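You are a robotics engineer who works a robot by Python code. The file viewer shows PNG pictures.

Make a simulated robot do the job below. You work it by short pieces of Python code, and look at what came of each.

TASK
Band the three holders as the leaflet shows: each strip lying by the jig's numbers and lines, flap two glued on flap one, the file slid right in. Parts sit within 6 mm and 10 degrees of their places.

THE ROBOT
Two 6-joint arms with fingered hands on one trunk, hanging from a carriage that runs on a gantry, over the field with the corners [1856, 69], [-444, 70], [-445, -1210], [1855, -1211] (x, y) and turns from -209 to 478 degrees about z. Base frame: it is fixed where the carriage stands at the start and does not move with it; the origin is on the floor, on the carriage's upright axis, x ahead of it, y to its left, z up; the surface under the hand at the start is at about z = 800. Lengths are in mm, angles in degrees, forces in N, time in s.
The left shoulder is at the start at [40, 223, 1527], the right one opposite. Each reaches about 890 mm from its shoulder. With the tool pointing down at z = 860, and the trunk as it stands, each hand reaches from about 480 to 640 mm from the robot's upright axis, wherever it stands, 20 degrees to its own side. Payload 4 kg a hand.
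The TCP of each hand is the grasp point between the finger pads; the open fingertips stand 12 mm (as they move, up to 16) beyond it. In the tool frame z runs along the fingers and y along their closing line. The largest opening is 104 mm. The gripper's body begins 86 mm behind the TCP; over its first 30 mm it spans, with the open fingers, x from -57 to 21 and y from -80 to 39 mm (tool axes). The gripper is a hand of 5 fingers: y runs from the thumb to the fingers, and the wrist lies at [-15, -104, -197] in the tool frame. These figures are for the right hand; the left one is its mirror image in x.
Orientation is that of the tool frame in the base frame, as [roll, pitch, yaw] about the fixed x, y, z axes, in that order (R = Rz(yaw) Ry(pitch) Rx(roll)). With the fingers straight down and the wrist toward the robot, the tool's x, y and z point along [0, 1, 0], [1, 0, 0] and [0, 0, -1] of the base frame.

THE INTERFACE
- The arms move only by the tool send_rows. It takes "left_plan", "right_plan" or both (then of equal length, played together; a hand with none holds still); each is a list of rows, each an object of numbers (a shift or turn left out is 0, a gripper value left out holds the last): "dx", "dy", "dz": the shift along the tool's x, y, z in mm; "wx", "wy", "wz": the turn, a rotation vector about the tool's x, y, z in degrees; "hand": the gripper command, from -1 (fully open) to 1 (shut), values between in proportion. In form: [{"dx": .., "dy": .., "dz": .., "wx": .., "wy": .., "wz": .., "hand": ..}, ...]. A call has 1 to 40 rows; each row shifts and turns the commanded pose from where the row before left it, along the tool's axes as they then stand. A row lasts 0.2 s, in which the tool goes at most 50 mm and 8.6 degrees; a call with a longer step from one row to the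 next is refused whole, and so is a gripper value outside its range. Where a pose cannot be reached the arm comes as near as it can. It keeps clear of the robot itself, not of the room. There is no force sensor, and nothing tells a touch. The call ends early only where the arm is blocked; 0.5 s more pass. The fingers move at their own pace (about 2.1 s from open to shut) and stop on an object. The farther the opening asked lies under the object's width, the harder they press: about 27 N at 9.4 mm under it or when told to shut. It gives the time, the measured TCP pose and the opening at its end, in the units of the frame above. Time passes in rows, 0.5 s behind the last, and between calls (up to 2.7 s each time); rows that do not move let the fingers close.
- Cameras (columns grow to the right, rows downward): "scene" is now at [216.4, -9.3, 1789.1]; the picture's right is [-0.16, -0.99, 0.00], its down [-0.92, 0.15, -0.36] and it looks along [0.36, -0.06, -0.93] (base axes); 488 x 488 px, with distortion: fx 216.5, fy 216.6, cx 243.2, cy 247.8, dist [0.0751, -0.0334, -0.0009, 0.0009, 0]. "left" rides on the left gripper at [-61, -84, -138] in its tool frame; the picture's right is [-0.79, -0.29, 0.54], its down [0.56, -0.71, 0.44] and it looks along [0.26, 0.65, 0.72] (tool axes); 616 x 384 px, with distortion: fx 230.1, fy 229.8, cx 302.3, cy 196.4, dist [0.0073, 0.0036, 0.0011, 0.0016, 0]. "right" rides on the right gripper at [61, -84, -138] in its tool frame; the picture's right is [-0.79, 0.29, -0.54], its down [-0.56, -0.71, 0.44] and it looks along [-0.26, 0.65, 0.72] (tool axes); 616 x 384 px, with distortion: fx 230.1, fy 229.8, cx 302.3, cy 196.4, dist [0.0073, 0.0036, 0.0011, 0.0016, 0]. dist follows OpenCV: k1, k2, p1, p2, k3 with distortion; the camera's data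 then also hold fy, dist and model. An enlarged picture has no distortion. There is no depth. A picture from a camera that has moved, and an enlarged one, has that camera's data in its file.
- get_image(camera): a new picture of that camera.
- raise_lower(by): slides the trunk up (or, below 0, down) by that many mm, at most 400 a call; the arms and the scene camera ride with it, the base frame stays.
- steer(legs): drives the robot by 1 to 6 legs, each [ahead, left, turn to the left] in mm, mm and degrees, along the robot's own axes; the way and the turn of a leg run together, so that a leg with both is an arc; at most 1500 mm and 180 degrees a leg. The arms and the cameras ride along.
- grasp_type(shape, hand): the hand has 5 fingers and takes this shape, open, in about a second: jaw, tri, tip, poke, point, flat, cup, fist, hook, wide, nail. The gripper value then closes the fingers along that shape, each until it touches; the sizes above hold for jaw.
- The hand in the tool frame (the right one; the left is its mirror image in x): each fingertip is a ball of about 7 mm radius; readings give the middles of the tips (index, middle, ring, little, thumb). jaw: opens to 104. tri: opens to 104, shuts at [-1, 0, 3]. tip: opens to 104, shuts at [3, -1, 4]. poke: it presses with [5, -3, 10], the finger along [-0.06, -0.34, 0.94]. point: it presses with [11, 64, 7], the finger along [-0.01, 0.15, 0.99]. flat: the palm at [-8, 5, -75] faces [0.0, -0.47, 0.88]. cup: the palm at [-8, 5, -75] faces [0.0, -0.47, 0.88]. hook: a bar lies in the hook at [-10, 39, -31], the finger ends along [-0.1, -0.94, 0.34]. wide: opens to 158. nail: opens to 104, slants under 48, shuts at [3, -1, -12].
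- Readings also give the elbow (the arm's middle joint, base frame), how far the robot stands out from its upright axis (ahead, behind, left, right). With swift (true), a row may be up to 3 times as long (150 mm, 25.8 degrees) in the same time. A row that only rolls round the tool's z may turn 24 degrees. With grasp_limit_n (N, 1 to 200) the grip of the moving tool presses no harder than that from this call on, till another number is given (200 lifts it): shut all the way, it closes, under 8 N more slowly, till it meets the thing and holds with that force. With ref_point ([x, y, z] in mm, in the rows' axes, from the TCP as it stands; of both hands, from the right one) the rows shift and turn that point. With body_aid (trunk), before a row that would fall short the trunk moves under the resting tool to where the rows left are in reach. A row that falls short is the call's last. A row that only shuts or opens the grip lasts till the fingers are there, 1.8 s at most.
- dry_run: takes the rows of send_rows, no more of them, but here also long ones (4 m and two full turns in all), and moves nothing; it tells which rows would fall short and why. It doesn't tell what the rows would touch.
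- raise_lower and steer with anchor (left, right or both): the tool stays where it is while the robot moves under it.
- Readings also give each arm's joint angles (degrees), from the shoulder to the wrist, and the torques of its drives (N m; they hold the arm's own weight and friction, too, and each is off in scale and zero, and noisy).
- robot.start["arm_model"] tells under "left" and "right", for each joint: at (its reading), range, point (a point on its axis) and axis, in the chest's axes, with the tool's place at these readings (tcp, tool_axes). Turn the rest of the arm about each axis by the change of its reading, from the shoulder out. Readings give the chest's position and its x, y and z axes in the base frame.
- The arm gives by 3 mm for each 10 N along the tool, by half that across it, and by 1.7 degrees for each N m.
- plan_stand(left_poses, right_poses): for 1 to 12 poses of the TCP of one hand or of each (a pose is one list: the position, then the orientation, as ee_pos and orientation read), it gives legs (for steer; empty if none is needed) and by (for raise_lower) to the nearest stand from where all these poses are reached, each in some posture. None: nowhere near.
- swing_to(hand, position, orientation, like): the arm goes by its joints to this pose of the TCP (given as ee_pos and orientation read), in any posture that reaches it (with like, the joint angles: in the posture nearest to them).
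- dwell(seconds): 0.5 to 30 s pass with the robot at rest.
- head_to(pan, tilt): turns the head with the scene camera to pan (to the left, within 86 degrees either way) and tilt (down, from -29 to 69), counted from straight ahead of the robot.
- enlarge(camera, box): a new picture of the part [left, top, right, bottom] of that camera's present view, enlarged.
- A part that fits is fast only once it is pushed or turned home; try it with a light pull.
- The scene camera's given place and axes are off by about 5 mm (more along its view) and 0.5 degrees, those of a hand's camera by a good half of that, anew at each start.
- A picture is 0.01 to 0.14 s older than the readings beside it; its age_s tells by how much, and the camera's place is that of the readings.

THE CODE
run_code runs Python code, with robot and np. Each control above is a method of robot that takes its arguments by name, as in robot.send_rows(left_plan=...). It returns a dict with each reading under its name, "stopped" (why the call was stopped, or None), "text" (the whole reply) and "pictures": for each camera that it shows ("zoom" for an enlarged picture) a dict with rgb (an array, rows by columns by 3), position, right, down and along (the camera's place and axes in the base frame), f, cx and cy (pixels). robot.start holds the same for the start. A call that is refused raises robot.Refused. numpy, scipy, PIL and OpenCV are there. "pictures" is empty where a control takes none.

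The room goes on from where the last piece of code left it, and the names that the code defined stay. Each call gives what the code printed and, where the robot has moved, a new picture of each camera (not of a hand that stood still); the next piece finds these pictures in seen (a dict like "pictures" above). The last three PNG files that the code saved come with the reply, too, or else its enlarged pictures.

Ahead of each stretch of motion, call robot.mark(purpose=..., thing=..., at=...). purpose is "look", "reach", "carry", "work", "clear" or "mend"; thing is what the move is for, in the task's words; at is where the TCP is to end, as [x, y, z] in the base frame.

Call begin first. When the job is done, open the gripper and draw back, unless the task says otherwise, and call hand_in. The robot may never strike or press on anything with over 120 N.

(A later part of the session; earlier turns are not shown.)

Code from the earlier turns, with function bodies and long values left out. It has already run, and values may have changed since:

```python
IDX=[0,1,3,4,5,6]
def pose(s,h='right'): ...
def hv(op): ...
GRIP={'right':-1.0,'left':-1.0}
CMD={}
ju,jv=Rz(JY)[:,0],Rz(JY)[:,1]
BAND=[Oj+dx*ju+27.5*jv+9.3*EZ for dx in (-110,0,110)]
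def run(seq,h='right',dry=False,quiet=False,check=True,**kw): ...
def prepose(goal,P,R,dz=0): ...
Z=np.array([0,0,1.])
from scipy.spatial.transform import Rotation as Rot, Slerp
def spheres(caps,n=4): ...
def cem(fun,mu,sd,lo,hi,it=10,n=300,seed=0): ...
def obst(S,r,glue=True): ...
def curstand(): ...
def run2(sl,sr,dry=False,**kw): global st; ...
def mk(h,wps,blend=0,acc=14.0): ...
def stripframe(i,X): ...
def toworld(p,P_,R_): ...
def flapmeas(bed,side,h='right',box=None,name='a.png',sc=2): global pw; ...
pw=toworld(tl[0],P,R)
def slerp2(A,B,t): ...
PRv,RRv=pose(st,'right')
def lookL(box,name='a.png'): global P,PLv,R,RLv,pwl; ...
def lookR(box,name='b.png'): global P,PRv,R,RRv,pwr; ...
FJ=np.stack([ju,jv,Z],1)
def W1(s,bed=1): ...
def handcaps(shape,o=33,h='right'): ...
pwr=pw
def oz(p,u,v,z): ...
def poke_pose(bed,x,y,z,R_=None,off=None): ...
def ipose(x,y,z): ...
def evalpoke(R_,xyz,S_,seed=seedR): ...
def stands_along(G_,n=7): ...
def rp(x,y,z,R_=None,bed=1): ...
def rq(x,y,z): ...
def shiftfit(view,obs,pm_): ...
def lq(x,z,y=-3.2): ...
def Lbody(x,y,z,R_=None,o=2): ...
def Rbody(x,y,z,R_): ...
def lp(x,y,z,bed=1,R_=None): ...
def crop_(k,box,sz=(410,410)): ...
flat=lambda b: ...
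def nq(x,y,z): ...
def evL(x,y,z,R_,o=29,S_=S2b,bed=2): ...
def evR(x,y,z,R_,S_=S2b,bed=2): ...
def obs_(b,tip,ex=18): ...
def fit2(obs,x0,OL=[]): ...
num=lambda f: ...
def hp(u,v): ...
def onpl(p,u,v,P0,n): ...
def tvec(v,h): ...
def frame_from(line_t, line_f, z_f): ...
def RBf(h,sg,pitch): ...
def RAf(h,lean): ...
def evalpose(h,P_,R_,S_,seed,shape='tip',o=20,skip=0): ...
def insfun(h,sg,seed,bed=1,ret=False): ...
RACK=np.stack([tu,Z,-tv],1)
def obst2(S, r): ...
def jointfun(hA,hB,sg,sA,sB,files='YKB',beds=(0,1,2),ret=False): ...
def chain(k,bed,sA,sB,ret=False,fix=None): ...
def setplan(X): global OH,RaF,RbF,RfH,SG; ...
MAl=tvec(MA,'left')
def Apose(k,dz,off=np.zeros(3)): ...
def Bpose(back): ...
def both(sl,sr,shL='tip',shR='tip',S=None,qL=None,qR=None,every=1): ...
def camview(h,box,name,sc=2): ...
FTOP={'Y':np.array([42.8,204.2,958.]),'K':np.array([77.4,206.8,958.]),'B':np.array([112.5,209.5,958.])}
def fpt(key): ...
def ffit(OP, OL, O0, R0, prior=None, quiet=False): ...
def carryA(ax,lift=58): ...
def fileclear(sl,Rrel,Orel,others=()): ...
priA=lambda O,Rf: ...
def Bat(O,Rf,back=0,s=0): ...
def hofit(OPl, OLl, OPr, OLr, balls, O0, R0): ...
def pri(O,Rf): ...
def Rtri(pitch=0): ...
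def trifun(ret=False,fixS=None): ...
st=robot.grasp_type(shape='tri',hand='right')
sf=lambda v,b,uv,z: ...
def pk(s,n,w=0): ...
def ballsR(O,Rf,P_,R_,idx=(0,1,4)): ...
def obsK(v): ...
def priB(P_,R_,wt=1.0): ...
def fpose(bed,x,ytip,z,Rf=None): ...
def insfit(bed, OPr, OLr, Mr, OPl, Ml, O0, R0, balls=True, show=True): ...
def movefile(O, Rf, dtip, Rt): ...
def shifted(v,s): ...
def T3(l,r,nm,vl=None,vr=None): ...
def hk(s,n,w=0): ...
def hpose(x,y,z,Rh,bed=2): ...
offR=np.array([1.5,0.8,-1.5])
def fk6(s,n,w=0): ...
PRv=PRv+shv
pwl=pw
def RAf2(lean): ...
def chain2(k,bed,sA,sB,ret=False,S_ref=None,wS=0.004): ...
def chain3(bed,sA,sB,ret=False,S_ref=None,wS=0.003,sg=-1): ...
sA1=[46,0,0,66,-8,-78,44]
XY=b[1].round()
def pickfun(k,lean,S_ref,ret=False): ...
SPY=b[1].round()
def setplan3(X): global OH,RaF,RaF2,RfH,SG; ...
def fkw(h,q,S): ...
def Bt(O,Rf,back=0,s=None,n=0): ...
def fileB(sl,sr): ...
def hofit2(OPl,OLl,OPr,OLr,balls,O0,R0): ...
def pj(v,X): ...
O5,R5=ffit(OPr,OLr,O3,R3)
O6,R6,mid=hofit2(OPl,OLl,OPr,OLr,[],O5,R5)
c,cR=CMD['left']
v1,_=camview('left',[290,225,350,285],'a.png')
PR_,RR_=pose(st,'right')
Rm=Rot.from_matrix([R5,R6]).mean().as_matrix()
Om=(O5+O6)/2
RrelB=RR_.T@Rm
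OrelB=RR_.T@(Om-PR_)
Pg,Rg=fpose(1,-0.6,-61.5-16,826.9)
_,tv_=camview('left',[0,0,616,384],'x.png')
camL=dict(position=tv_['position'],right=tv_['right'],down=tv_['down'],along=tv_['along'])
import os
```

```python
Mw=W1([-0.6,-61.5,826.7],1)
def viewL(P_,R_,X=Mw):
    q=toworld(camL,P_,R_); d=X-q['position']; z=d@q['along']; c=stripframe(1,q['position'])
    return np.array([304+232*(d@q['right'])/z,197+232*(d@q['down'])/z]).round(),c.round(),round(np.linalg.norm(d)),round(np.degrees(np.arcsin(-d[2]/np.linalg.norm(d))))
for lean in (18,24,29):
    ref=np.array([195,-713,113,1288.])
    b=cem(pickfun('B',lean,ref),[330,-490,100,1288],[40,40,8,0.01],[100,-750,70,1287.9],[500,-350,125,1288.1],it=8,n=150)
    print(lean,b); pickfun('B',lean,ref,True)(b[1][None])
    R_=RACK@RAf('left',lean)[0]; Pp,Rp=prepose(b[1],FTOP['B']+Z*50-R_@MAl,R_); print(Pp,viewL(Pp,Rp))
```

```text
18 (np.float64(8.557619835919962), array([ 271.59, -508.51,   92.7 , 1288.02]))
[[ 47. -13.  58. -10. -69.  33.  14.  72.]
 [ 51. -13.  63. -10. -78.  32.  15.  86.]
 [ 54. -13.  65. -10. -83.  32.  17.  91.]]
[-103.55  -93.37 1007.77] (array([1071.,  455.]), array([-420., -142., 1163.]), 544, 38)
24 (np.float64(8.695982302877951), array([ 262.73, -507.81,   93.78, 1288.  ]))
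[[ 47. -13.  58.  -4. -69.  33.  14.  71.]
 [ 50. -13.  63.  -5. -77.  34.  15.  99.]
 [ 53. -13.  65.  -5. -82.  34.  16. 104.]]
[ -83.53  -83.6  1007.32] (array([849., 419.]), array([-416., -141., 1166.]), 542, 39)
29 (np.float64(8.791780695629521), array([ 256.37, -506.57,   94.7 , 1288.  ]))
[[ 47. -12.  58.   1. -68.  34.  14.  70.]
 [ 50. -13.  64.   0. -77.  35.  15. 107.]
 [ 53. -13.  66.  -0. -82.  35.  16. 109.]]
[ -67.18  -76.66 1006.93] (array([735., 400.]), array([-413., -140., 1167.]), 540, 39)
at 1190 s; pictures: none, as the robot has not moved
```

```python
SPB=np.array([262.,-506,94,1288]); LEANB=24
R_=RACK@RAf('left',LEANB)[0]; Pp,Rp=prepose(SPB,FTOP['B']+Z*50-R_@MAl,R_)
cL,RL0=CMD['left']; S_=curstand(); qL0=np.array(st['left_joint angles'])
def fl(X,ret=False):
    n=len(X); P_=cL+X[:,:3]; R_=Rot.from_rotvec(np.radians(X[:,3:])).as_matrix()@RL0
    q,ql,Sx,r=evalpose('left',P_,R_,np.tile(S_,(n,1)),qL0,'tip',24); ob=obst(Sx,r).min(1)
    C=P_+R_@camL['position']; d=Mw-C; dl=np.einsum('nji,nj->ni',R_,d); z=dl@camL['along']; u=304+232*(dl@camL['right'])/np.maximum(z,1); v=197+232*(dl@camL['down'])/np.maximum(z,1)
    D=np.linalg.norm(d,axis=1); el=np.degrees(np.arcsin(-d[:,2]/D)); cy=(C-BAND[1])@jv
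    mot=np.linalg.norm(X[:,:3],axis=1)+np.linalg.norm(P_-Pp,axis=1)+3*np.linalg.norm(X[:,3:],axis=1)+3*np.degrees(Rot.from_matrix(R_@Rp.T).magnitude())
    pen=np.clip(12-ql,0,None)*3+np.clip(60-ob,0,None)+np.clip(365-u,0,None)*0.5+np.clip(u-560,0,None)*0.5+np.clip(v-345,0,None)*0.5+np.clip(cy+150,0,None)*0.3
    if ret: print(q[0][IDX].round(),ql,ob,u,v,D,el,cy,mot)
    return -pen-el*0.8-D*0.03-mot*0.04
b=cem(fl,np.zeros(6),[60,60,60,15,15,15],[-200]*3+[-60]*3,[200]*3+[60]*3,it=14,n=250); print(b); fl(b[1][None],True)
PLw=cL+b[1][:3]; RLw=Rot.from_rotvec(np.radians(b[1][3:])).as_matrix()@RL0; print(PLw,viewL(PLw,RLw))
```

```text
(np.float64(-57.17362672067966), array([ -29.27,  -70.22, -186.51,   17.75,   -9.68,   -9.64]))
[ 41.  -0.  56.  52. -67.  62.] [12.2] [64.36] [369.78] [344.83] [578.88] [21.57] [-162.41] [563.86]
[-41.43 -96.47 925.38] (array([370., 345.]), array([-529., -162., 1039.]), 579, 22)
at 1190 s; pictures: none, as the robot has not moved
```

```python
cL,RL0=CMD['left']; cR_,RR0=CMD['right']
Pg,Rg=fpose(1,-0.6,-61.5-18,827.6)
l1=cL+Rm[:,1]*30-RL0[:,2]*15
sl=mk('left',[dict(p=l1,g=hv(24),v=14,b=12),dict(p=(l1+PLw)/2+np.array([-50,-20,30]),R=slerp2(RL0,RLw,0.5),v=25,w=4,b=50),dict(p=PLw,R=RLw,v=25,w=4)],acc=7)
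sr=[(cR_,RR0,GRIP['right'])]*3+mk('right',[dict(p=cR_+np.array([45,-25,-15]),R=slerp2(RR0,Rg,0.12),v=16,w=3.5,b=25),dict(p=Pg+Z*70-jv*12-ju*50,R=slerp2(RR0,Rg,0.9),v=28,w=5,b=45),dict(p=Pg+Z*12-jv*3,R=Rg,v=20,w=4,b=8),dict(p=Pg,R=Rg,v=8)],acc=6)
print(len(sl),len(sr))
_=both(sl,sr,'tip','tri',every=2)
print(fileclear(sr,RrelB,OrelB,('B',)))
def filevsleft(sl,sr):
    out=[]; S0,r0=spheres(handcaps('tip',24,'left'),3)
    for k in range(max(len(sl),len(sr))):
        a=sl[min(k,len(sl)-1)]; b=sr[min(k,len(sr)-1)]; F=np.array([b[0]+b[1]@(OrelB+RrelB@np.array([w,s,0])) for s in np.linspace(-12,132,25) for w in (-8,8)])
        out.append(round((np.linalg.norm((a[0]+S0@a[1].T)[:,None]-F[None],axis=2)-r0[:,None]-2).min()))
    return out
print(filevsleft(sl,sr))
print([ (s[0]+s[1]@(OrelB+RrelB@np.array([0,135,0]))).round().tolist() for s in sr[::2]])
```

```text
16 29
0 cl 54.6 q 11 13 [ 64. -12.  55.  18. -87.  94.] [  49.  -13.   72.   28.  -86. -147.] ob 211.0 130.0
2 cl 76.2 q 11 13 [ 65. -10.  55.  20. -90.  93.] [  49.  -13.   72.   28.  -86. -147.] ob 236.0 130.0
4 cl 94.6 q 16 14 [ 62.  -7.  60.  24. -90.  91.] [  46.  -13.   76.   27.  -88. -143.] ob 242.0 131.0
6 cl 123.7 q 20 13 [ 55.  -3.  65.  32. -88.  87.] [  43.  -12.   83.   26.  -92. -136.] ob 233.0 134.0
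8 cl 150.3 q 23 13 [ 49.   0.  67.  39. -83.  82.] [  39.  -11.   88.   26.  -95. -129.] ob 193.0 140.0
10 cl 169.5 q 22 10 [ 45.   0.  66.  43. -78.  76.] [  36.  -10.   93.   27.  -98. -119.] ob 150.0 155.0
12 cl 188.6 q 18 7 [ 42.   0.  62.  48. -72.  69.] [  32.   -7.   98.   28. -101. -110.] ob 102.0 147.0
14 cl 210.5 q 13 5 [ 41.  -0.  57.  52. -68.  63.] [  29.   -4.  102.   30. -103. -100.] ob 70.0 137.0
16 cl 233.7 q 12 3 [ 41.  -0.  56.  52. -67.  62.] [  25.   -1.  105.   33. -105.  -90.] ob 64.0 125.0
18 cl 260.5 q 12 3 [ 41.  -0.  56.  52. -67.  62.] [  22.    4.  108.   38. -105.  -80.] ob 64.0 108.0
20 cl 290.6 q 12 4 [ 41.  -0.  56.  52. -67.  62.] [  18.    9.  109.   43. -104.  -70.] ob 64.0 93.0
22 cl 316.7 q 12 6 [ 41.  -0.  56.  52. -67.  62.] [  15.   14.  108.   48. -102.  -64.] ob 64.0 74.0
24 cl 339.6 q 12 10 [ 41.  -0.  56.  52. -67.  62.] [ 14.  18. 104.  51. -98. -63.] ob 64.0 47.0
26 cl 357.6 q 12 13 [ 41.  -0.  56.  52. -67.  62.] [ 13.  20. 100.  53. -95. -63.] ob 64.0 25.0
28 cl 359.2 q 12 14 [ 41.  -0.  56.  52. -67.  62.] [ 14.  20.  97.  53. -94. -65.] ob 64.0 13.0
[116, 116, 116, 117, 120, 126, 132, 139, 147, 153, 154, 147, 144, 140, 136, 129, 122, 115, 110, 104, 99, 85, 75, 57, 39, 26, 19, 16, 13]
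[8, 9, 15, 26, 35, 56, 81, 102, 120, 137, 149, 162, 175, 187, 199, 212, 226, 241, 259, 277, 297, 317, 335, 352, 370, 386, 396, 399, 400]
[[-21.0, -22.0, 1126.0], [-21.0, -22.0, 1126.0], [-7.0, -23.0, 1120.0], [18.0, -25.0, 1111.0], [44.0, -24.0, 1096.0], [78.0, -23.0, 1073.0], [115.0, -24.0, 1049.0], [153.0, -26.0, 1022.0], [193.0, -30.0, 993.0], [235.0, -37.0, 964.0], [278.0, -46.0, 933.0], [314.0, -49.0, 901.0], [345.0, -44.0, 867.0], [366.0, -38.0, 841.0], [367.0, -35.0, 829.0]]
at 1190 s; pictures: none, as the robot has not moved
```

```python
sr=[(cR_,RR0,GRIP['right'])]*3+mk('right',[dict(p=cR_+np.array([45,-8,-18]),R=slerp2(RR0,Rg,0.12),v=16,w=3.5,b=25),dict(p=Pg+Z*100+jv*55-ju*110,R=slerp2(RR0,Rg,0.7),v=28,w=5,b=60),dict(p=Pg+Z*35-jv*2-ju*10,R=Rg,v=20,w=4,b=20),dict(p=Pg,R=Rg,v=9)],acc=6)
print(len(sl),len(sr))
_=both(sl,sr,'tip','tri',every=2)
print(fileclear(sr,RrelB,OrelB,('B',))); print(filevsleft(sl,sr))
print([ stripframe(1,s[0]+s[1]@(OrelB+RrelB@np.array([0,135,0]))).round().tolist() for s in sr[::2]])
```

```text
16 30
0 cl 54.6 q 11 13 [ 64. -12.  55.  18. -87.  94.] [  49.  -13.   72.   28.  -86. -147.] ob 211.0 130.0
2 cl 76.2 q 11 13 [ 65. -10.  55.  20. -90.  93.] [  49.  -13.   72.   28.  -86. -147.] ob 236.0 130.0
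4 cl 95.6 q 16 15 [ 62.  -7.  60.  24. -90.  91.] [  47.  -12.   75.   28.  -88. -143.] ob 242.0 125.0
6 cl 126.8 q 20 17 [ 55.  -3.  65.  32. -88.  87.] [  44.  -10.   79.   28.  -90. -136.] ob 233.0 122.0
8 cl 154.8 q 23 15 [ 49.   0.  67.  39. -83.  82.] [  41.   -9.   84.   28.  -93. -128.] ob 193.0 126.0
10 cl 172.7 q 22 12 [ 45.   0.  66.  43. -78.  76.] [  38.   -7.   89.   28.  -96. -118.] ob 150.0 140.0
12 cl 190.2 q 18 9 [ 42.   0.  62.  48. -72.  69.] [  34.   -5.   93.   29.  -99. -109.] ob 102.0 139.0
14 cl 211.0 q 13 7 [ 41.  -0.  57.  52. -68.  63.] [  31.   -2.   96.   32. -101.  -99.] ob 70.0 122.0
16 cl 234.6 q 12 6 [ 41.  -0.  56.  52. -67.  62.] [  28.    1.   99.   35. -102.  -89.] ob 64.0 111.0
18 cl 259.2 q 12 6 [ 41.  -0.  56.  52. -67.  62.] [  25.    5.  101.   39. -102.  -81.] ob 64.0 100.0
20 cl 286.9 q 12 6 [ 41.  -0.  56.  52. -67.  62.] [  22.    9.  102.   43. -102.  -74.] ob 64.0 83.0
22 cl 316.4 q 12 8 [ 41.  -0.  56.  52. -67.  62.] [  18.   14.  102.   48. -100.  -66.] ob 64.0 65.0
24 cl 342.8 q 12 10 [ 41.  -0.  56.  52. -67.  62.] [ 16.  19. 102.  52. -98. -61.] ob 64.0 49.0
26 cl 351.8 q 12 12 [ 41.  -0.  56.  52. -67.  62.] [ 14.  20. 100.  53. -96. -62.] ob 64.0 35.0
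28 cl 357.4 q 12 14 [ 41.  -0.  56.  52. -67.  62.] [ 14.  20.  98.  53. -94. -64.] ob 64.0 18.0
29 cl 359.2 q 12 14 [ 41.  -0.  56.  52. -67.  62.] [ 14.  20.  97.  53. -94. -65.] ob 64.0 13.0
[116, 116, 116, 116, 115, 117, 121, 127, 133, 138, 139, 137, 131, 126, 124, 121, 114, 107, 101, 94, 86, 74, 64, 46, 36, 29, 24, 18, 15, 13]
[8, 9, 15, 28, 41, 65, 91, 114, 133, 149, 161, 173, 185, 198, 210, 223, 237, 252, 267, 284, 301, 321, 341, 361, 376, 384, 389, 393, 398, 400]
[[-388.0, -31.0, 1126.0], [-388.0, -31.0, 1126.0], [-371.0, -27.0, 1119.0], [-344.0, -22.0, 1106.0], [-316.0, -21.0, 1089.0], [-282.0, -21.0, 1065.0], [-245.0, -23.0, 1039.0], [-207.0, -27.0, 1012.0], [-167.0, -34.0, 981.0], [-130.0, -42.0, 954.0], [-92.0, -53.0, 925.0], [-53.0, -66.0, 895.0], [-19.0, -79.0, 867.0], [-9.0, -81.0, 851.0], [-4.0, -80.0, 834.0]]
at 1190 s; pictures: none, as the robot has not moved
```

```python
robot.mark(purpose='carry',thing='yellow file',at=Pg.round().tolist())
run2(sl,sr)
print(st['right_opening'],st['right_fingertips'])
lookR([330,250,426,320],'b.png')
lookL([345,325,395,365],'a.png')
v4,_=camview('right',[230,185,420,325],'c.png')
```

```text
left [-41.1, -97.7, 926.2] meas-cmd [ 0.3 -1.2  0.8] open 23.3 tq [20.58, -0.41, -0.01, 7.62, 0.27, 0.39, -0.13]
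right [378.0, -148.9, 830.9] meas-cmd [-0.6 -1.4  0.7] open 18.8 tq [10.1, 4.96, 0.31, 5.62, -0.2, 0.21, 0.16]
18.8 [[7.3, 15.7, 3.6], [-10.2, 16.0, 3.9], [-26.4, -4.5, -62.8], [-43.4, -8.1, -67.8], [0.0, -14.9, 2.9]]
vis [ 379.93 -147.35  829.21] [-178.33    3.09  -83.68] n 2 rms 0.00 read [ 377.38 -147.86  829.91] vis-cmd [ 1.34  0.14 -0.96]
no vis
at 1196 s; pictures: scene, right, left, b.png, a.png, c.png
```

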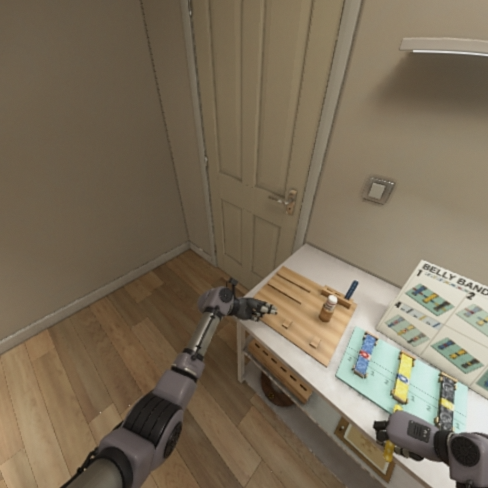

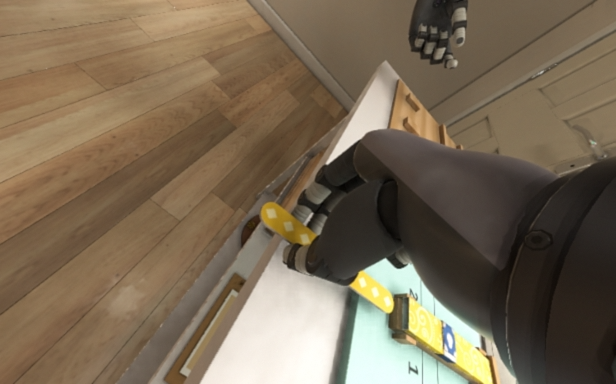

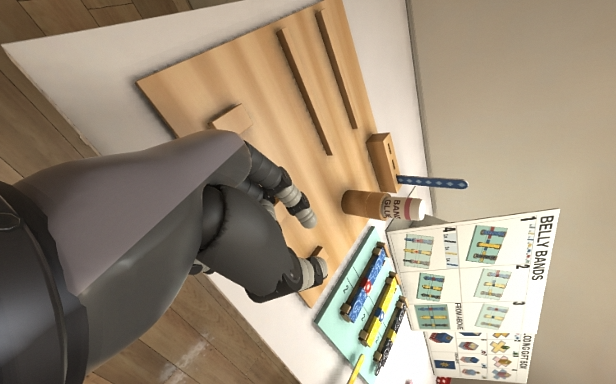

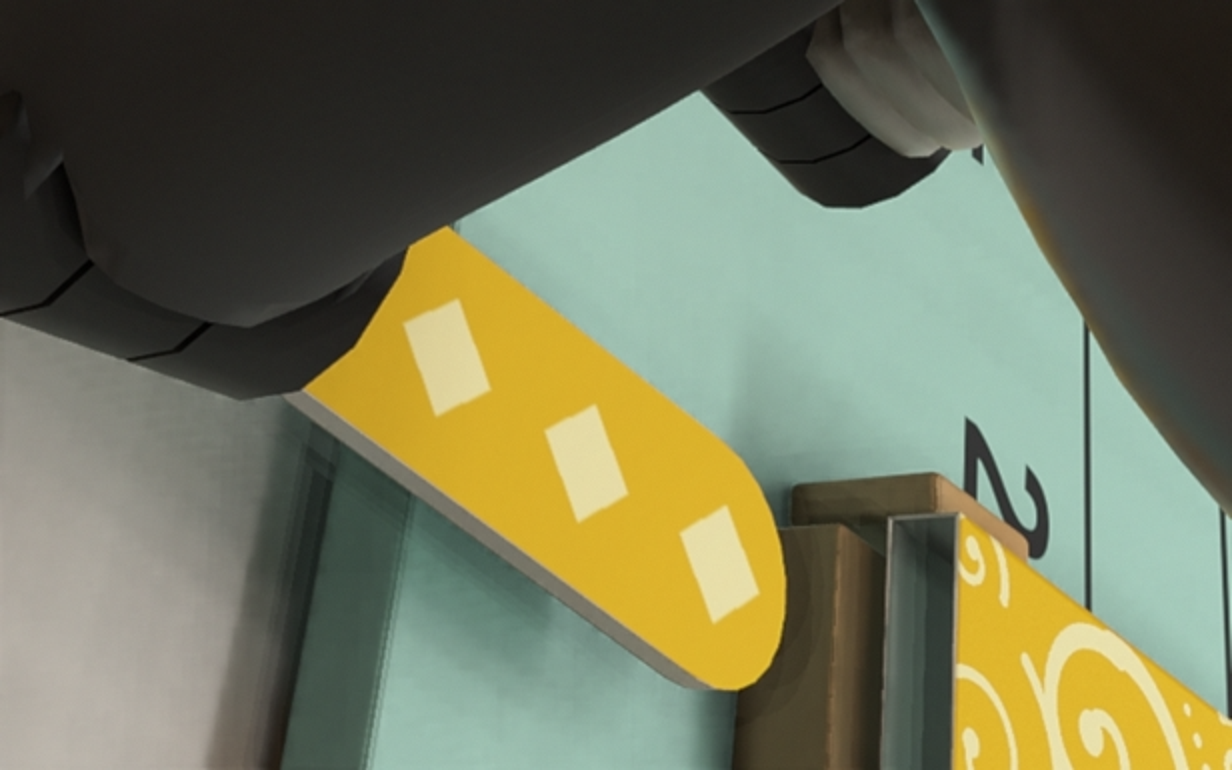

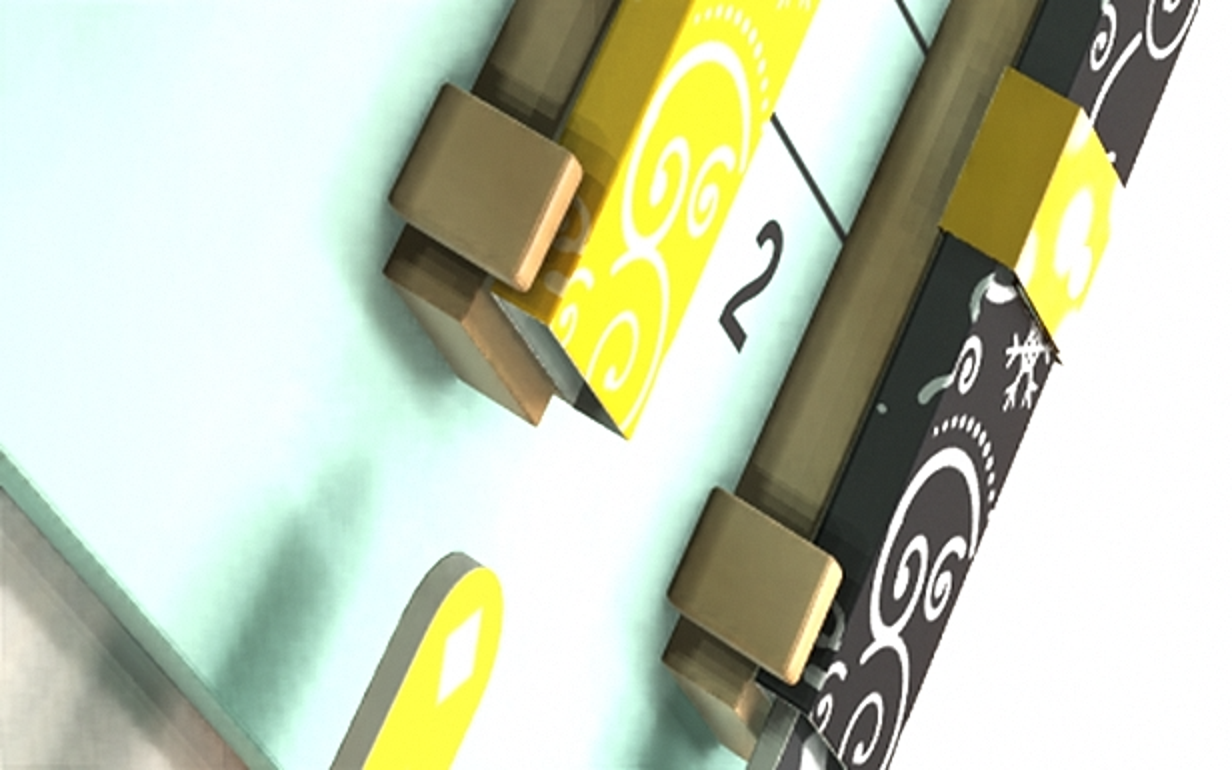

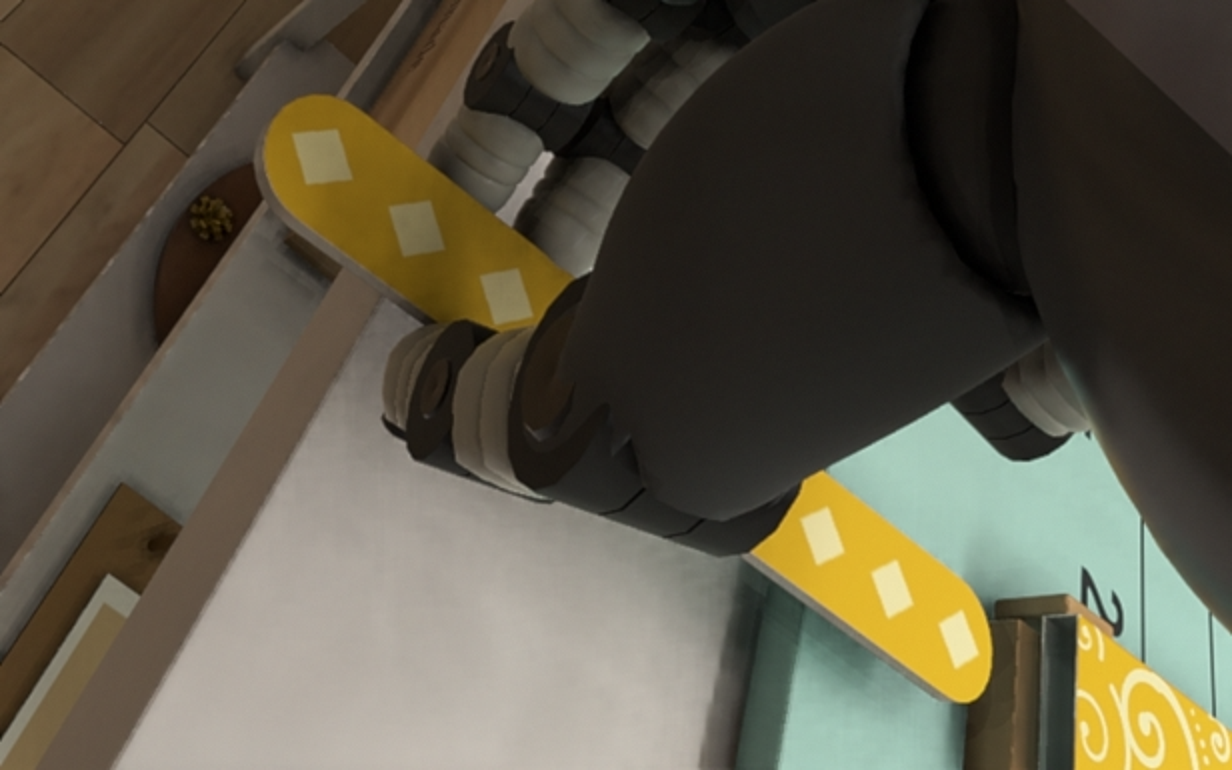

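```python
vL=pwl; vR1=pwr
P,R=PRv,RRv; flapmeas(1,-1,h='right',box=[345,275,441,345],name='b.png',sc=2); vR2=pw
flapmeas(1,-1,h='right',box=[250,195,330,255],name='c.png',sc=2); vR3=pw
```

```text
at 1196 s; pictures: b.png, c.png
```

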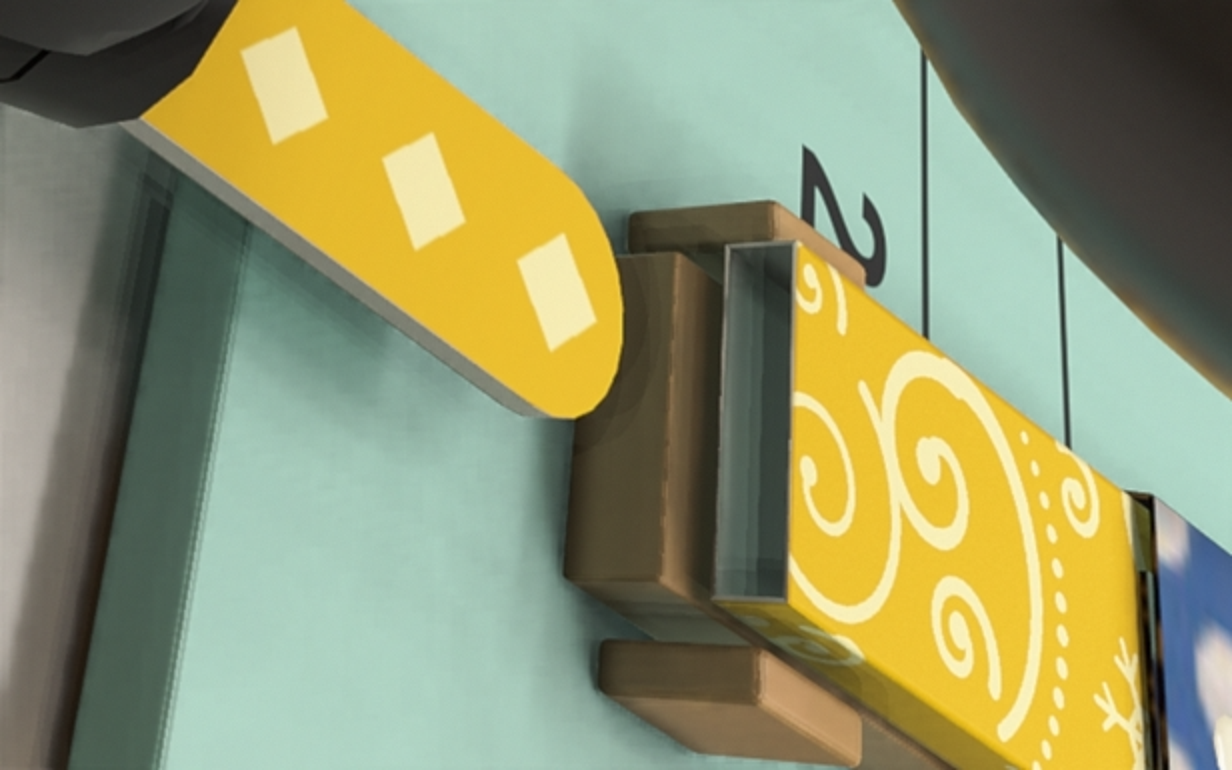

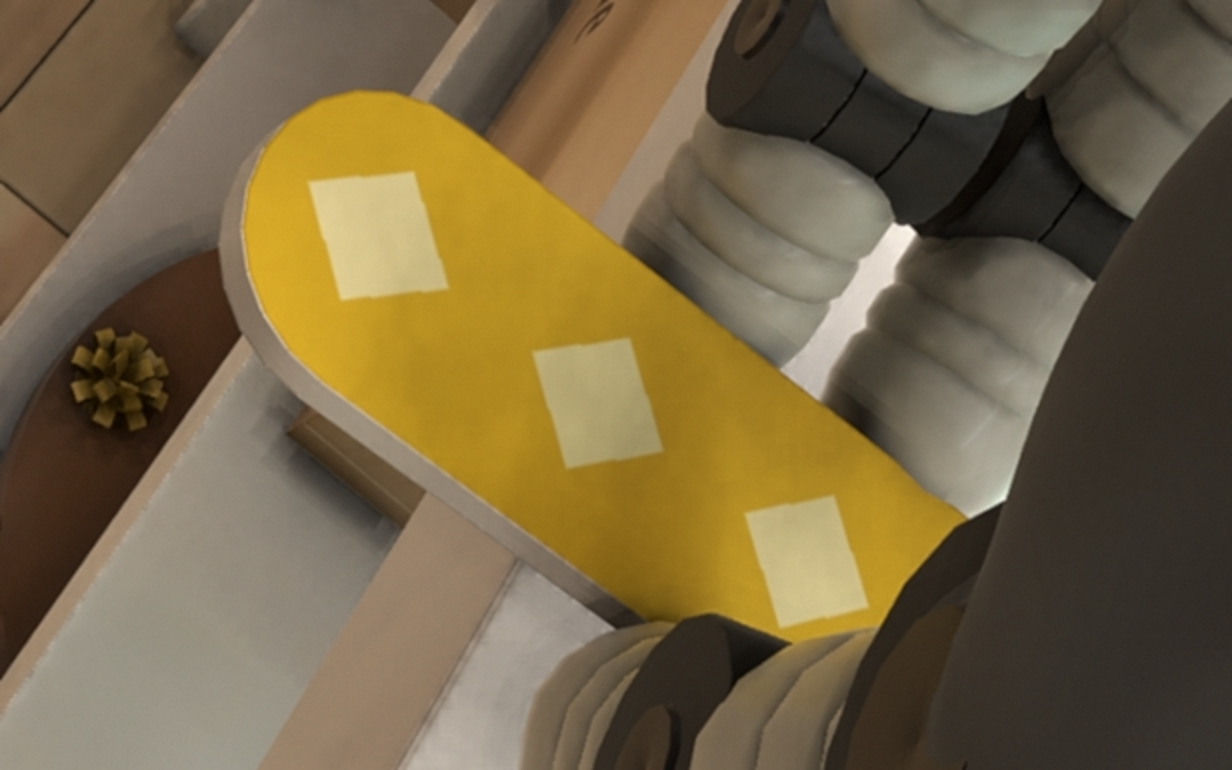

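```python
OPr=[(vR2,uv,k) for uv,k in [((240,51),'D3b'),((296,26),'D3l'),((329,118),'D3t'),((274,145),'D3r'),((381,159),'D2b'),((434,131),'D2l'),((466,222),'D2t'),((415,251),'D2r'),((516,260),'D1b'),((566,233),'D1l'),((597,321),'D1t'),((550,352),'D1r')]]
OPr+=[(vR3,uv,k) for uv,k in [((308,181),'D9b'),((415,171),'D9l'),((449,289),'D9t'),((340,301),'D9r'),((532,351),'D8b'),((630,337),'D8l'),((663,452),'D8t'),((566,469),'D8r'),((744,513),'D7b'),((835,495),'D7l'),((869,608),'D7t'),((779,628),'D7r')]]
OLr=[(vR2,(352,3),(-10,1.5)),(vR2,(550,162),(-10,1.5)),(vR2,(150,125),(10,1.5)),(vR2,(500,384),(10,1.5)),(vR3,(500,150),(-10,1.5)),(vR3,(950,506),(-10,1.5)),(vR3,(360,408),(10,1.5)),(vR3,(620,600),(10,1.5))]
Mr=[(vR2,(725,245),'bl'),(vR2,(798,241),'tl'),(vR2,(786,601),'tr'),(vR2,(713,599),'br')]
OPl=[(vL,uv,k) for uv,k in [((481,606),'D1t'),((439,705),'D1b'),((447,636),'D1l'),((472,672),'D1r')]]
Ml=[(vL,(492,292),'bl'),(vL,(549,328),'tl'),(vL,(627,438),'tr'),(vL,(567,401),'br')]
O0=PRv+RRv@OrelB; R0=RRv@RrelB
Oi,Ri,xi=insfit(1,OPr,OLr,Mr,OPl,Ml,O0,R0)
_=insfit(1,OPr,OLr,Mr,[],[],O0,R0)
```

```text
rms 0.12 shift [ 1.1 -3.3 -1. ] mouth [ -0.4 -64.3 826.4  29.5   6.9] tip [  2.5 -84.4 826.7] tip-mouth [  2.9 -20.1   0.3] pitch,roll,yaw [-0.7 -0.2 -1. ]
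balls [[-15.2, 15.1, -4.3], [-16.1, 32.6, -3.5], [15.1, 23.3, -2.4]]
rms 0.11 shift [-0.   0.  -1.3] mouth [ -0.8 -61.6 826.6  29.6   6.9] tip [  1.7 -80.9 826.3] tip-mouth [  2.5 -19.3  -0.4] pitch,roll,yaw [-0.7 -0.4 -1. ]
balls [[-15.2, 15.1, -4.2], [-16.1, 32.5, -3.4], [15.1, 23.2, -2.4]]
at 1196 s; pictures: none, as the robot has not moved
```

```python
Oc=Oi-xi[6:9]
Pn,Rn=movefile(Oc,Ri,[-2.7,14.5,-0.2],FJ)
robot.mark(purpose='carry',thing='yellow file',at=Pn.round().tolist())
run(mk('right',[dict(p=Pn,R=Rn,v=7)],acc=5),'right')
lookR([345,275,441,345],'b.png'); vR2=pwr
P,R=PRv,RRv; flapmeas(1,-1,h='right',box=[250,195,330,255],name='c.png',sc=2); vR3=pw
lookL([345,325,395,365],'a.png'); vL=pwl
```

```text
stopped: None | t 1197.4 | pos [375.3, -132.5, 826.8] ori [-178.8, 3.7, -82.7] open 18.8 tri
   q [15.9, 19.0, 0.0, 93.8, 52.4, -93.2, -67.0] chest [303.2, -708.0, 1288.4] tips [[7.3, 15.7, 3.6], [-10.2, 16.0, 3.9], [-26.4, -4.5, -62.8], [-43.4, -8.1, -67.8], [0.0, -14.9, 2.9]]
   rows 3 meas-cmd [-1.1   0.66 -1.76] rot [-0.18  0.1  -0.15]
vis [ 378.01 -134.44  827.13] [-178.88    3.73  -82.85] n 2 rms 0.01 read [ 374.18 -134.6   828.19] vis-cmd [ 1.61 -1.28 -1.44]
no vis
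at 1197 s; pictures: scene, right, b.png, c.png, a.png
```

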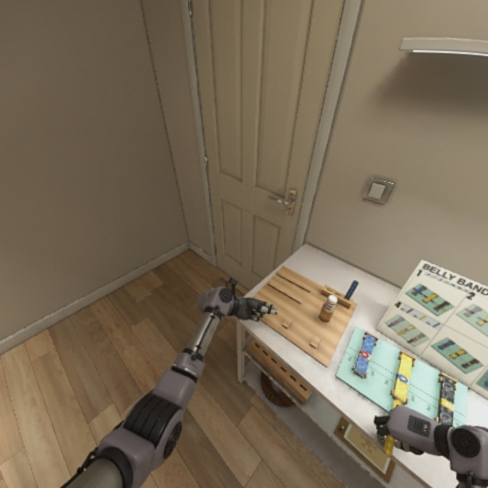

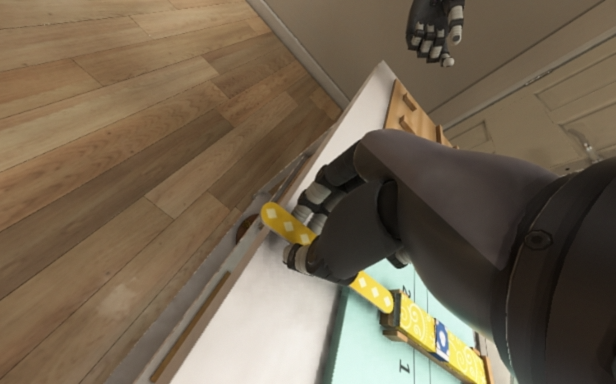

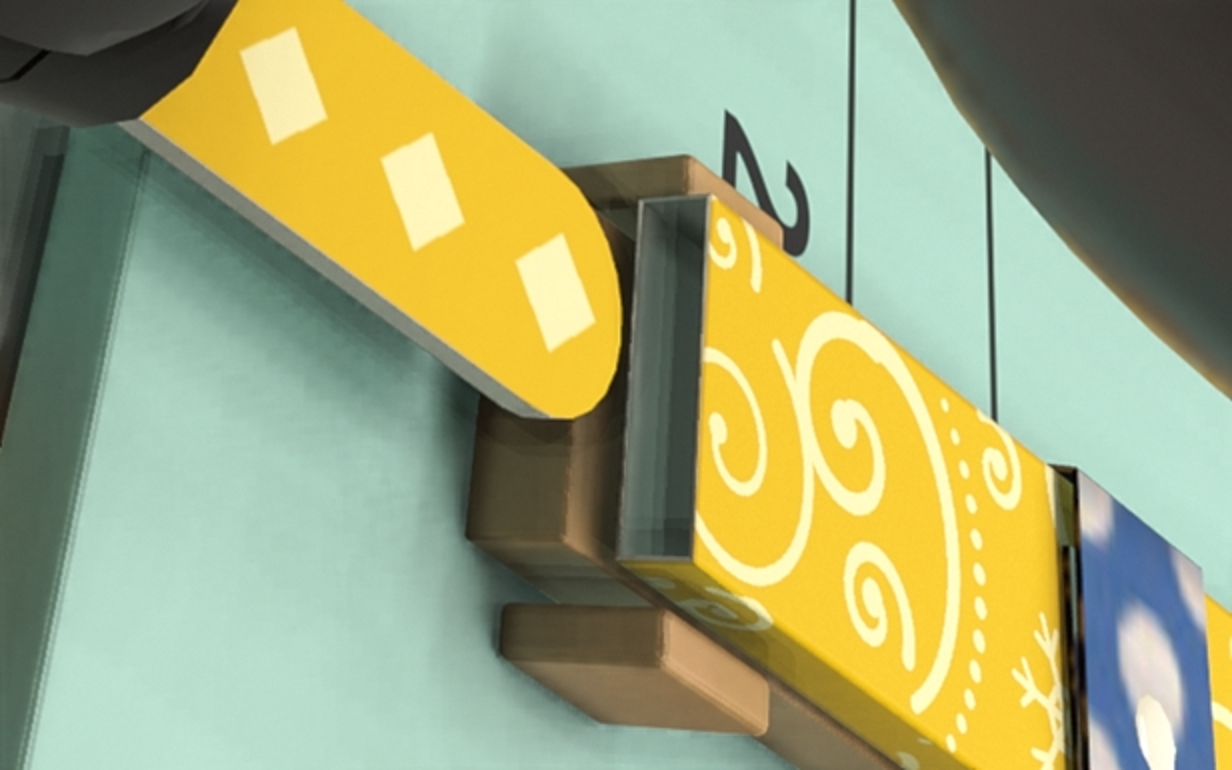

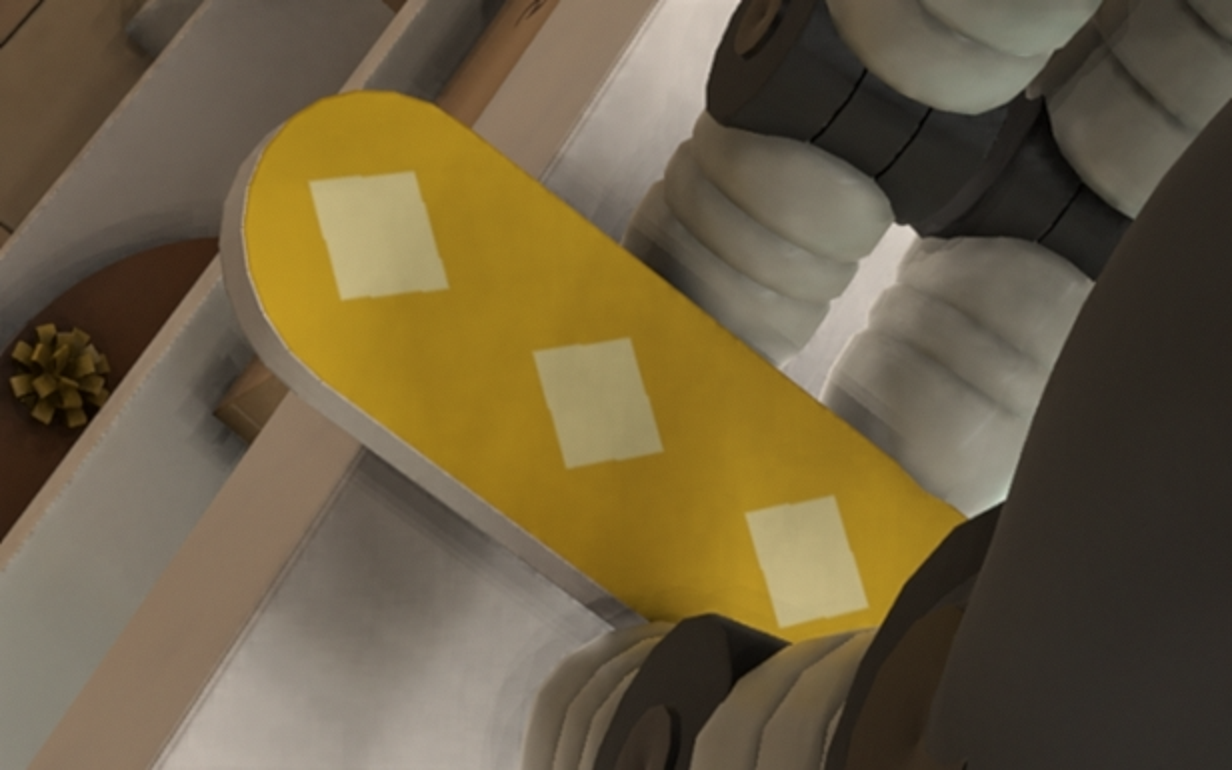

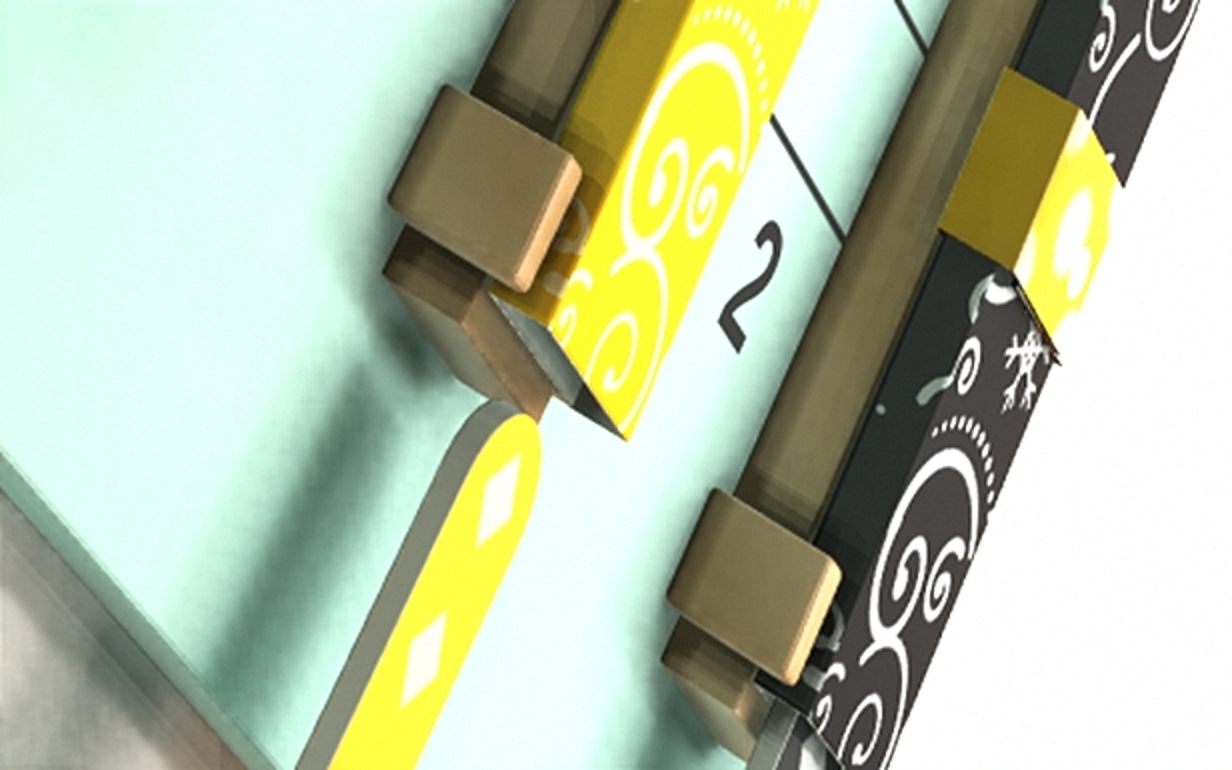

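```python
OPr=[((vR2 if o[2][1] in '123' else vR3),o[1],o[2]) for o in OPr]
OLr=[((vR2 if i<4 else vR3),o[1],o[2]) for i,o in enumerate(OLr)]
Mr=[(vR2,(639,200),'bl'),(vR2,(712,195),'tl'),(vR2,(693,561),'tr'),(vR2,(617,559),'br')]
OPl=[(vL,uv,k) for uv,k in [((521,451),'D1t'),((477,547),'D1b'),((485,480),'D1l'),((513,515),'D1r'),((446,612),'D2t'),((401,711),'D2b'),((409,642),'D2l'),((438,677),'D2r')]]
Ml=[(vL,(492,293),'bl'),(vL,(549,329),'tl'),(vL,(627,439),'tr'),(vL,(567,402),'br')]
O0=PRv+RRv@OrelB; R0=RRv@RrelB
Oi,Ri,xi=insfit(1,OPr,OLr,Mr,OPl,Ml,O0,R0)
_=insfit(1,OPr,OLr,Mr,[],[],O0,R0)
```

```text
rms 0.12 shift [-0.4 -2.4 -1.4] mouth [ -1.4 -64.4 826.9  29.5   6.9] tip [ -1.2 -70.3 825.3] tip-mouth [ 0.2 -5.9 -1.5] pitch,roll,yaw [-0.1  0.1 -0.1]
balls [[-15.2, 15.1, -4.2], [-16.1, 32.5, -3.4], [15.1, 23.2, -2.4]]
rms 0.11 shift [ 0.   0.  -1.7] mouth [ -0.7 -62.2 826.7  29.6   7. ] tip [ -0.6 -67.9 825. ] tip-mouth [ 0.1 -5.6 -1.6] pitch,roll,yaw [-0.1  0.2 -0.1]
balls [[-15.2, 15.1, -4.2], [-16.1, 32.5, -3.4], [15.1, 23.2, -2.4]]
at 1197 s; pictures: none, as the robot has not moved
```

```python
c,cR=CMD['right']; Pn=c+FJ@np.array([-0.1,2.8,1.7])
robot.mark(purpose='carry',thing='yellow file',at=Pn.round().tolist())
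run([(c+FJ@np.array([0,1.0,1.2]),cR,GRIP['right']),(Pn,cR,GRIP['right'])],'right')
lookR([345,275,441,345],'b.png'); vR2=pwr
P,R=PRv,RRv; flapmeas(1,-1,h='right',box=[250,195,330,255],name='c.png',sc=2); vR3=pw
lookL([345,325,395,365],'a.png'); vL=pwl; os.remove('c.png')
```

```text
stopped: None | t 1198.1 | pos [376.0, -130.9, 829.0] ori [-178.8, 3.7, -82.7] open 18.8 tri
   q [16.5, 19.1, 0.0, 93.4, 52.5, -93.4, -67.0] chest [303.3, -707.9, 1288.4] tips [[7.3, 15.7, 3.6], [-10.2, 16.0, 3.9], [-26.4, -4.5, -62.8], [-43.4, -8.1, -67.8], [0.0, -14.9, 2.9]]
   rows 2 meas-cmd [-0.04 -0.52 -1.26] rot [-0.18  0.1  -0.15]
vis [ 377.92 -130.63  829.42] [-178.88    3.73  -82.9 ] n 2 rms 0.02 read [ 374.91 -131.62  830.4 ] vis-cmd [ 1.89 -0.25 -0.84]
no vis
at 1198 s; pictures: scene, right, b.png, a.png
```

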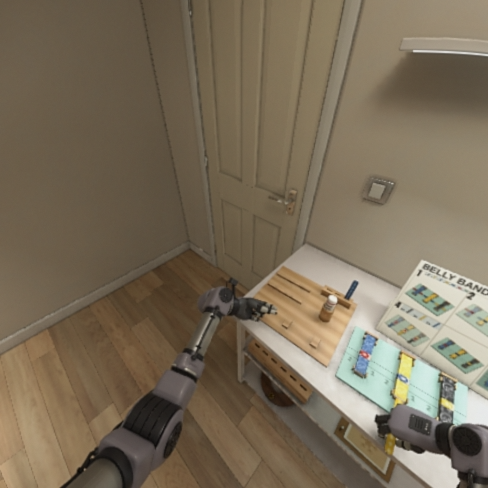

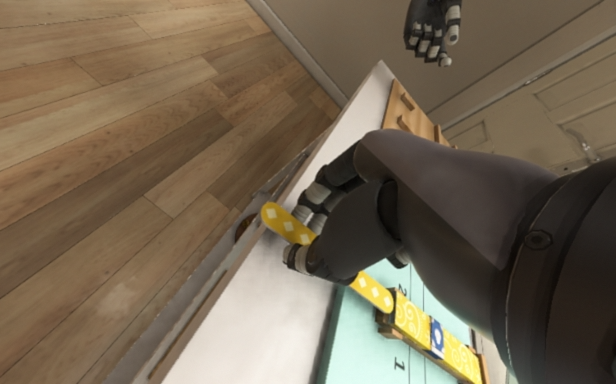

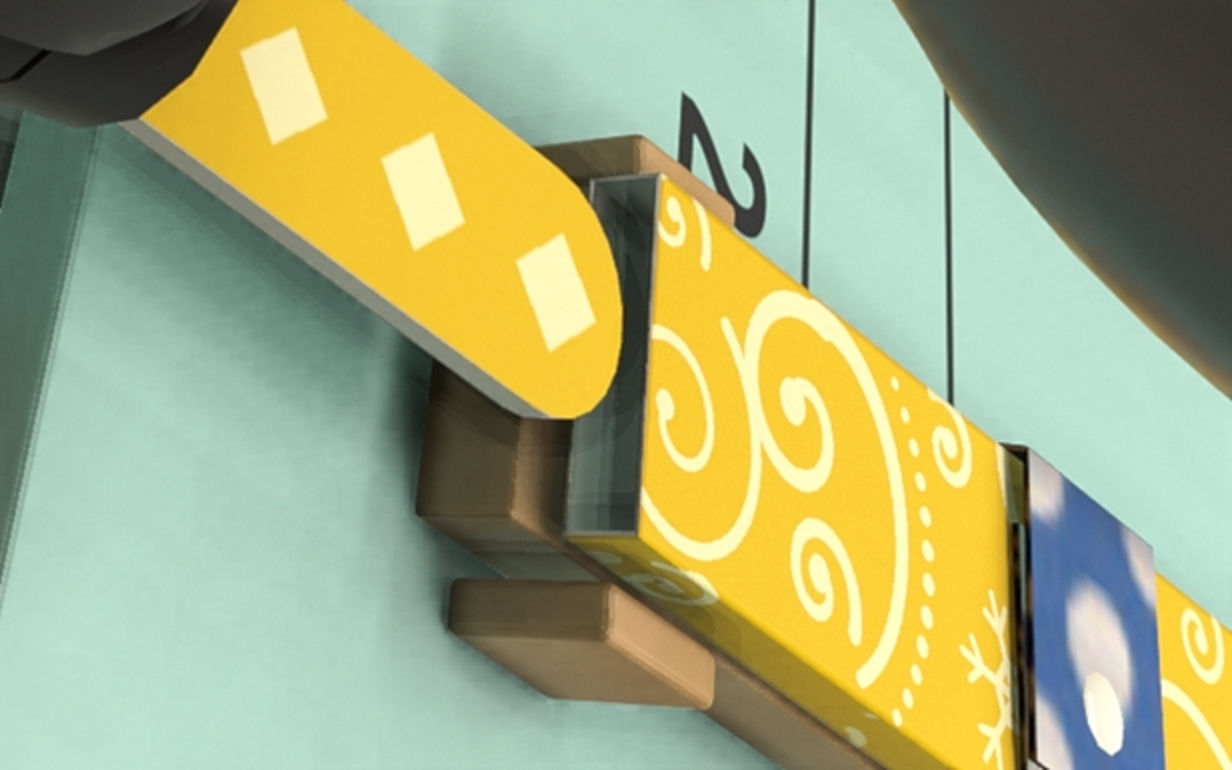

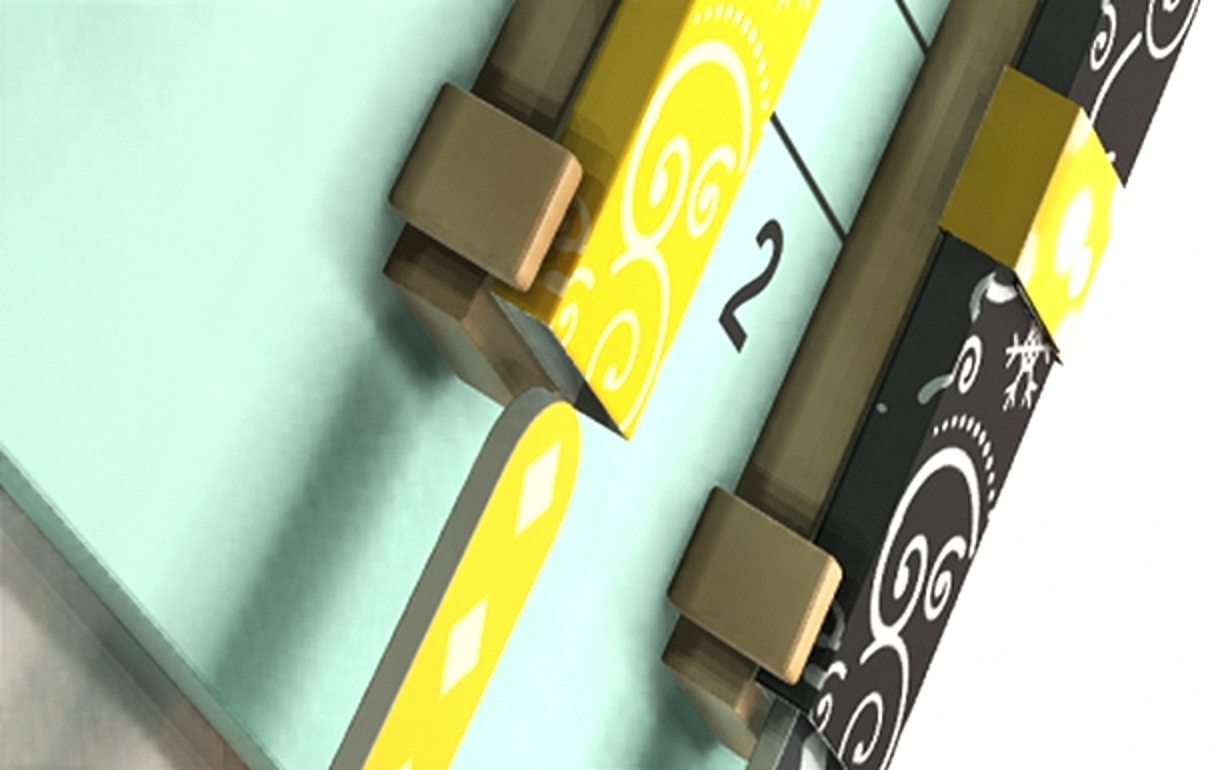

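```python
c,cR=CMD['right']; Pn=c+FJ@np.array([-0.2,16,-0.7])
robot.mark(purpose='work',thing='yellow file',at=Pn.round().tolist())
run([(c+FJ@np.array([-0.1,2.5,-0.5]),cR,GRIP['right']),(c+FJ@np.array([-0.2,6,-0.7]),cR,GRIP['right']),(c+FJ@np.array([-0.2,11,-0.7]),cR,GRIP['right']),(Pn,cR,GRIP['right'])],'right')
lookR([335,265,431,335],'b.png'); vR2=pwr
P,R=PRv,RRv; flapmeas(1,-1,h='right',box=[250,195,330,255],name='c.png',sc=2); vR3=pw
lookL([345,325,395,365],'a.png'); vL=pwl
```

```text
stopped: None | t 1199.3 | pos [374.7, -115.7, 829.7] ori [-178.8, 3.6, -82.7] open 18.8 tri
   q [19.4, 19.0, 0.0, 89.1, 52.3, -93.3, -68.8] chest [303.2, -707.9, 1288.4] tips [[7.3, 15.7, 3.6], [-10.2, 16.0, 3.9], [-26.4, -4.5, -62.8], [-43.4, -8.1, -67.8], [0.0, -14.9, 2.9]]
   rows 4 meas-cmd [ 0.38 -1.23  0.14] rot [-0.28  0.09 -0.15]
vis [ 377.97 -114.47  828.66] [-178.8     3.65  -82.92] n 2 rms 0.02 read [ 375.06 -113.39  827.8 ] vis-cmd [ 3.65  0.01 -0.91]
no vis
at 1199 s; pictures: scene, right, b.png, c.png, a.png
```

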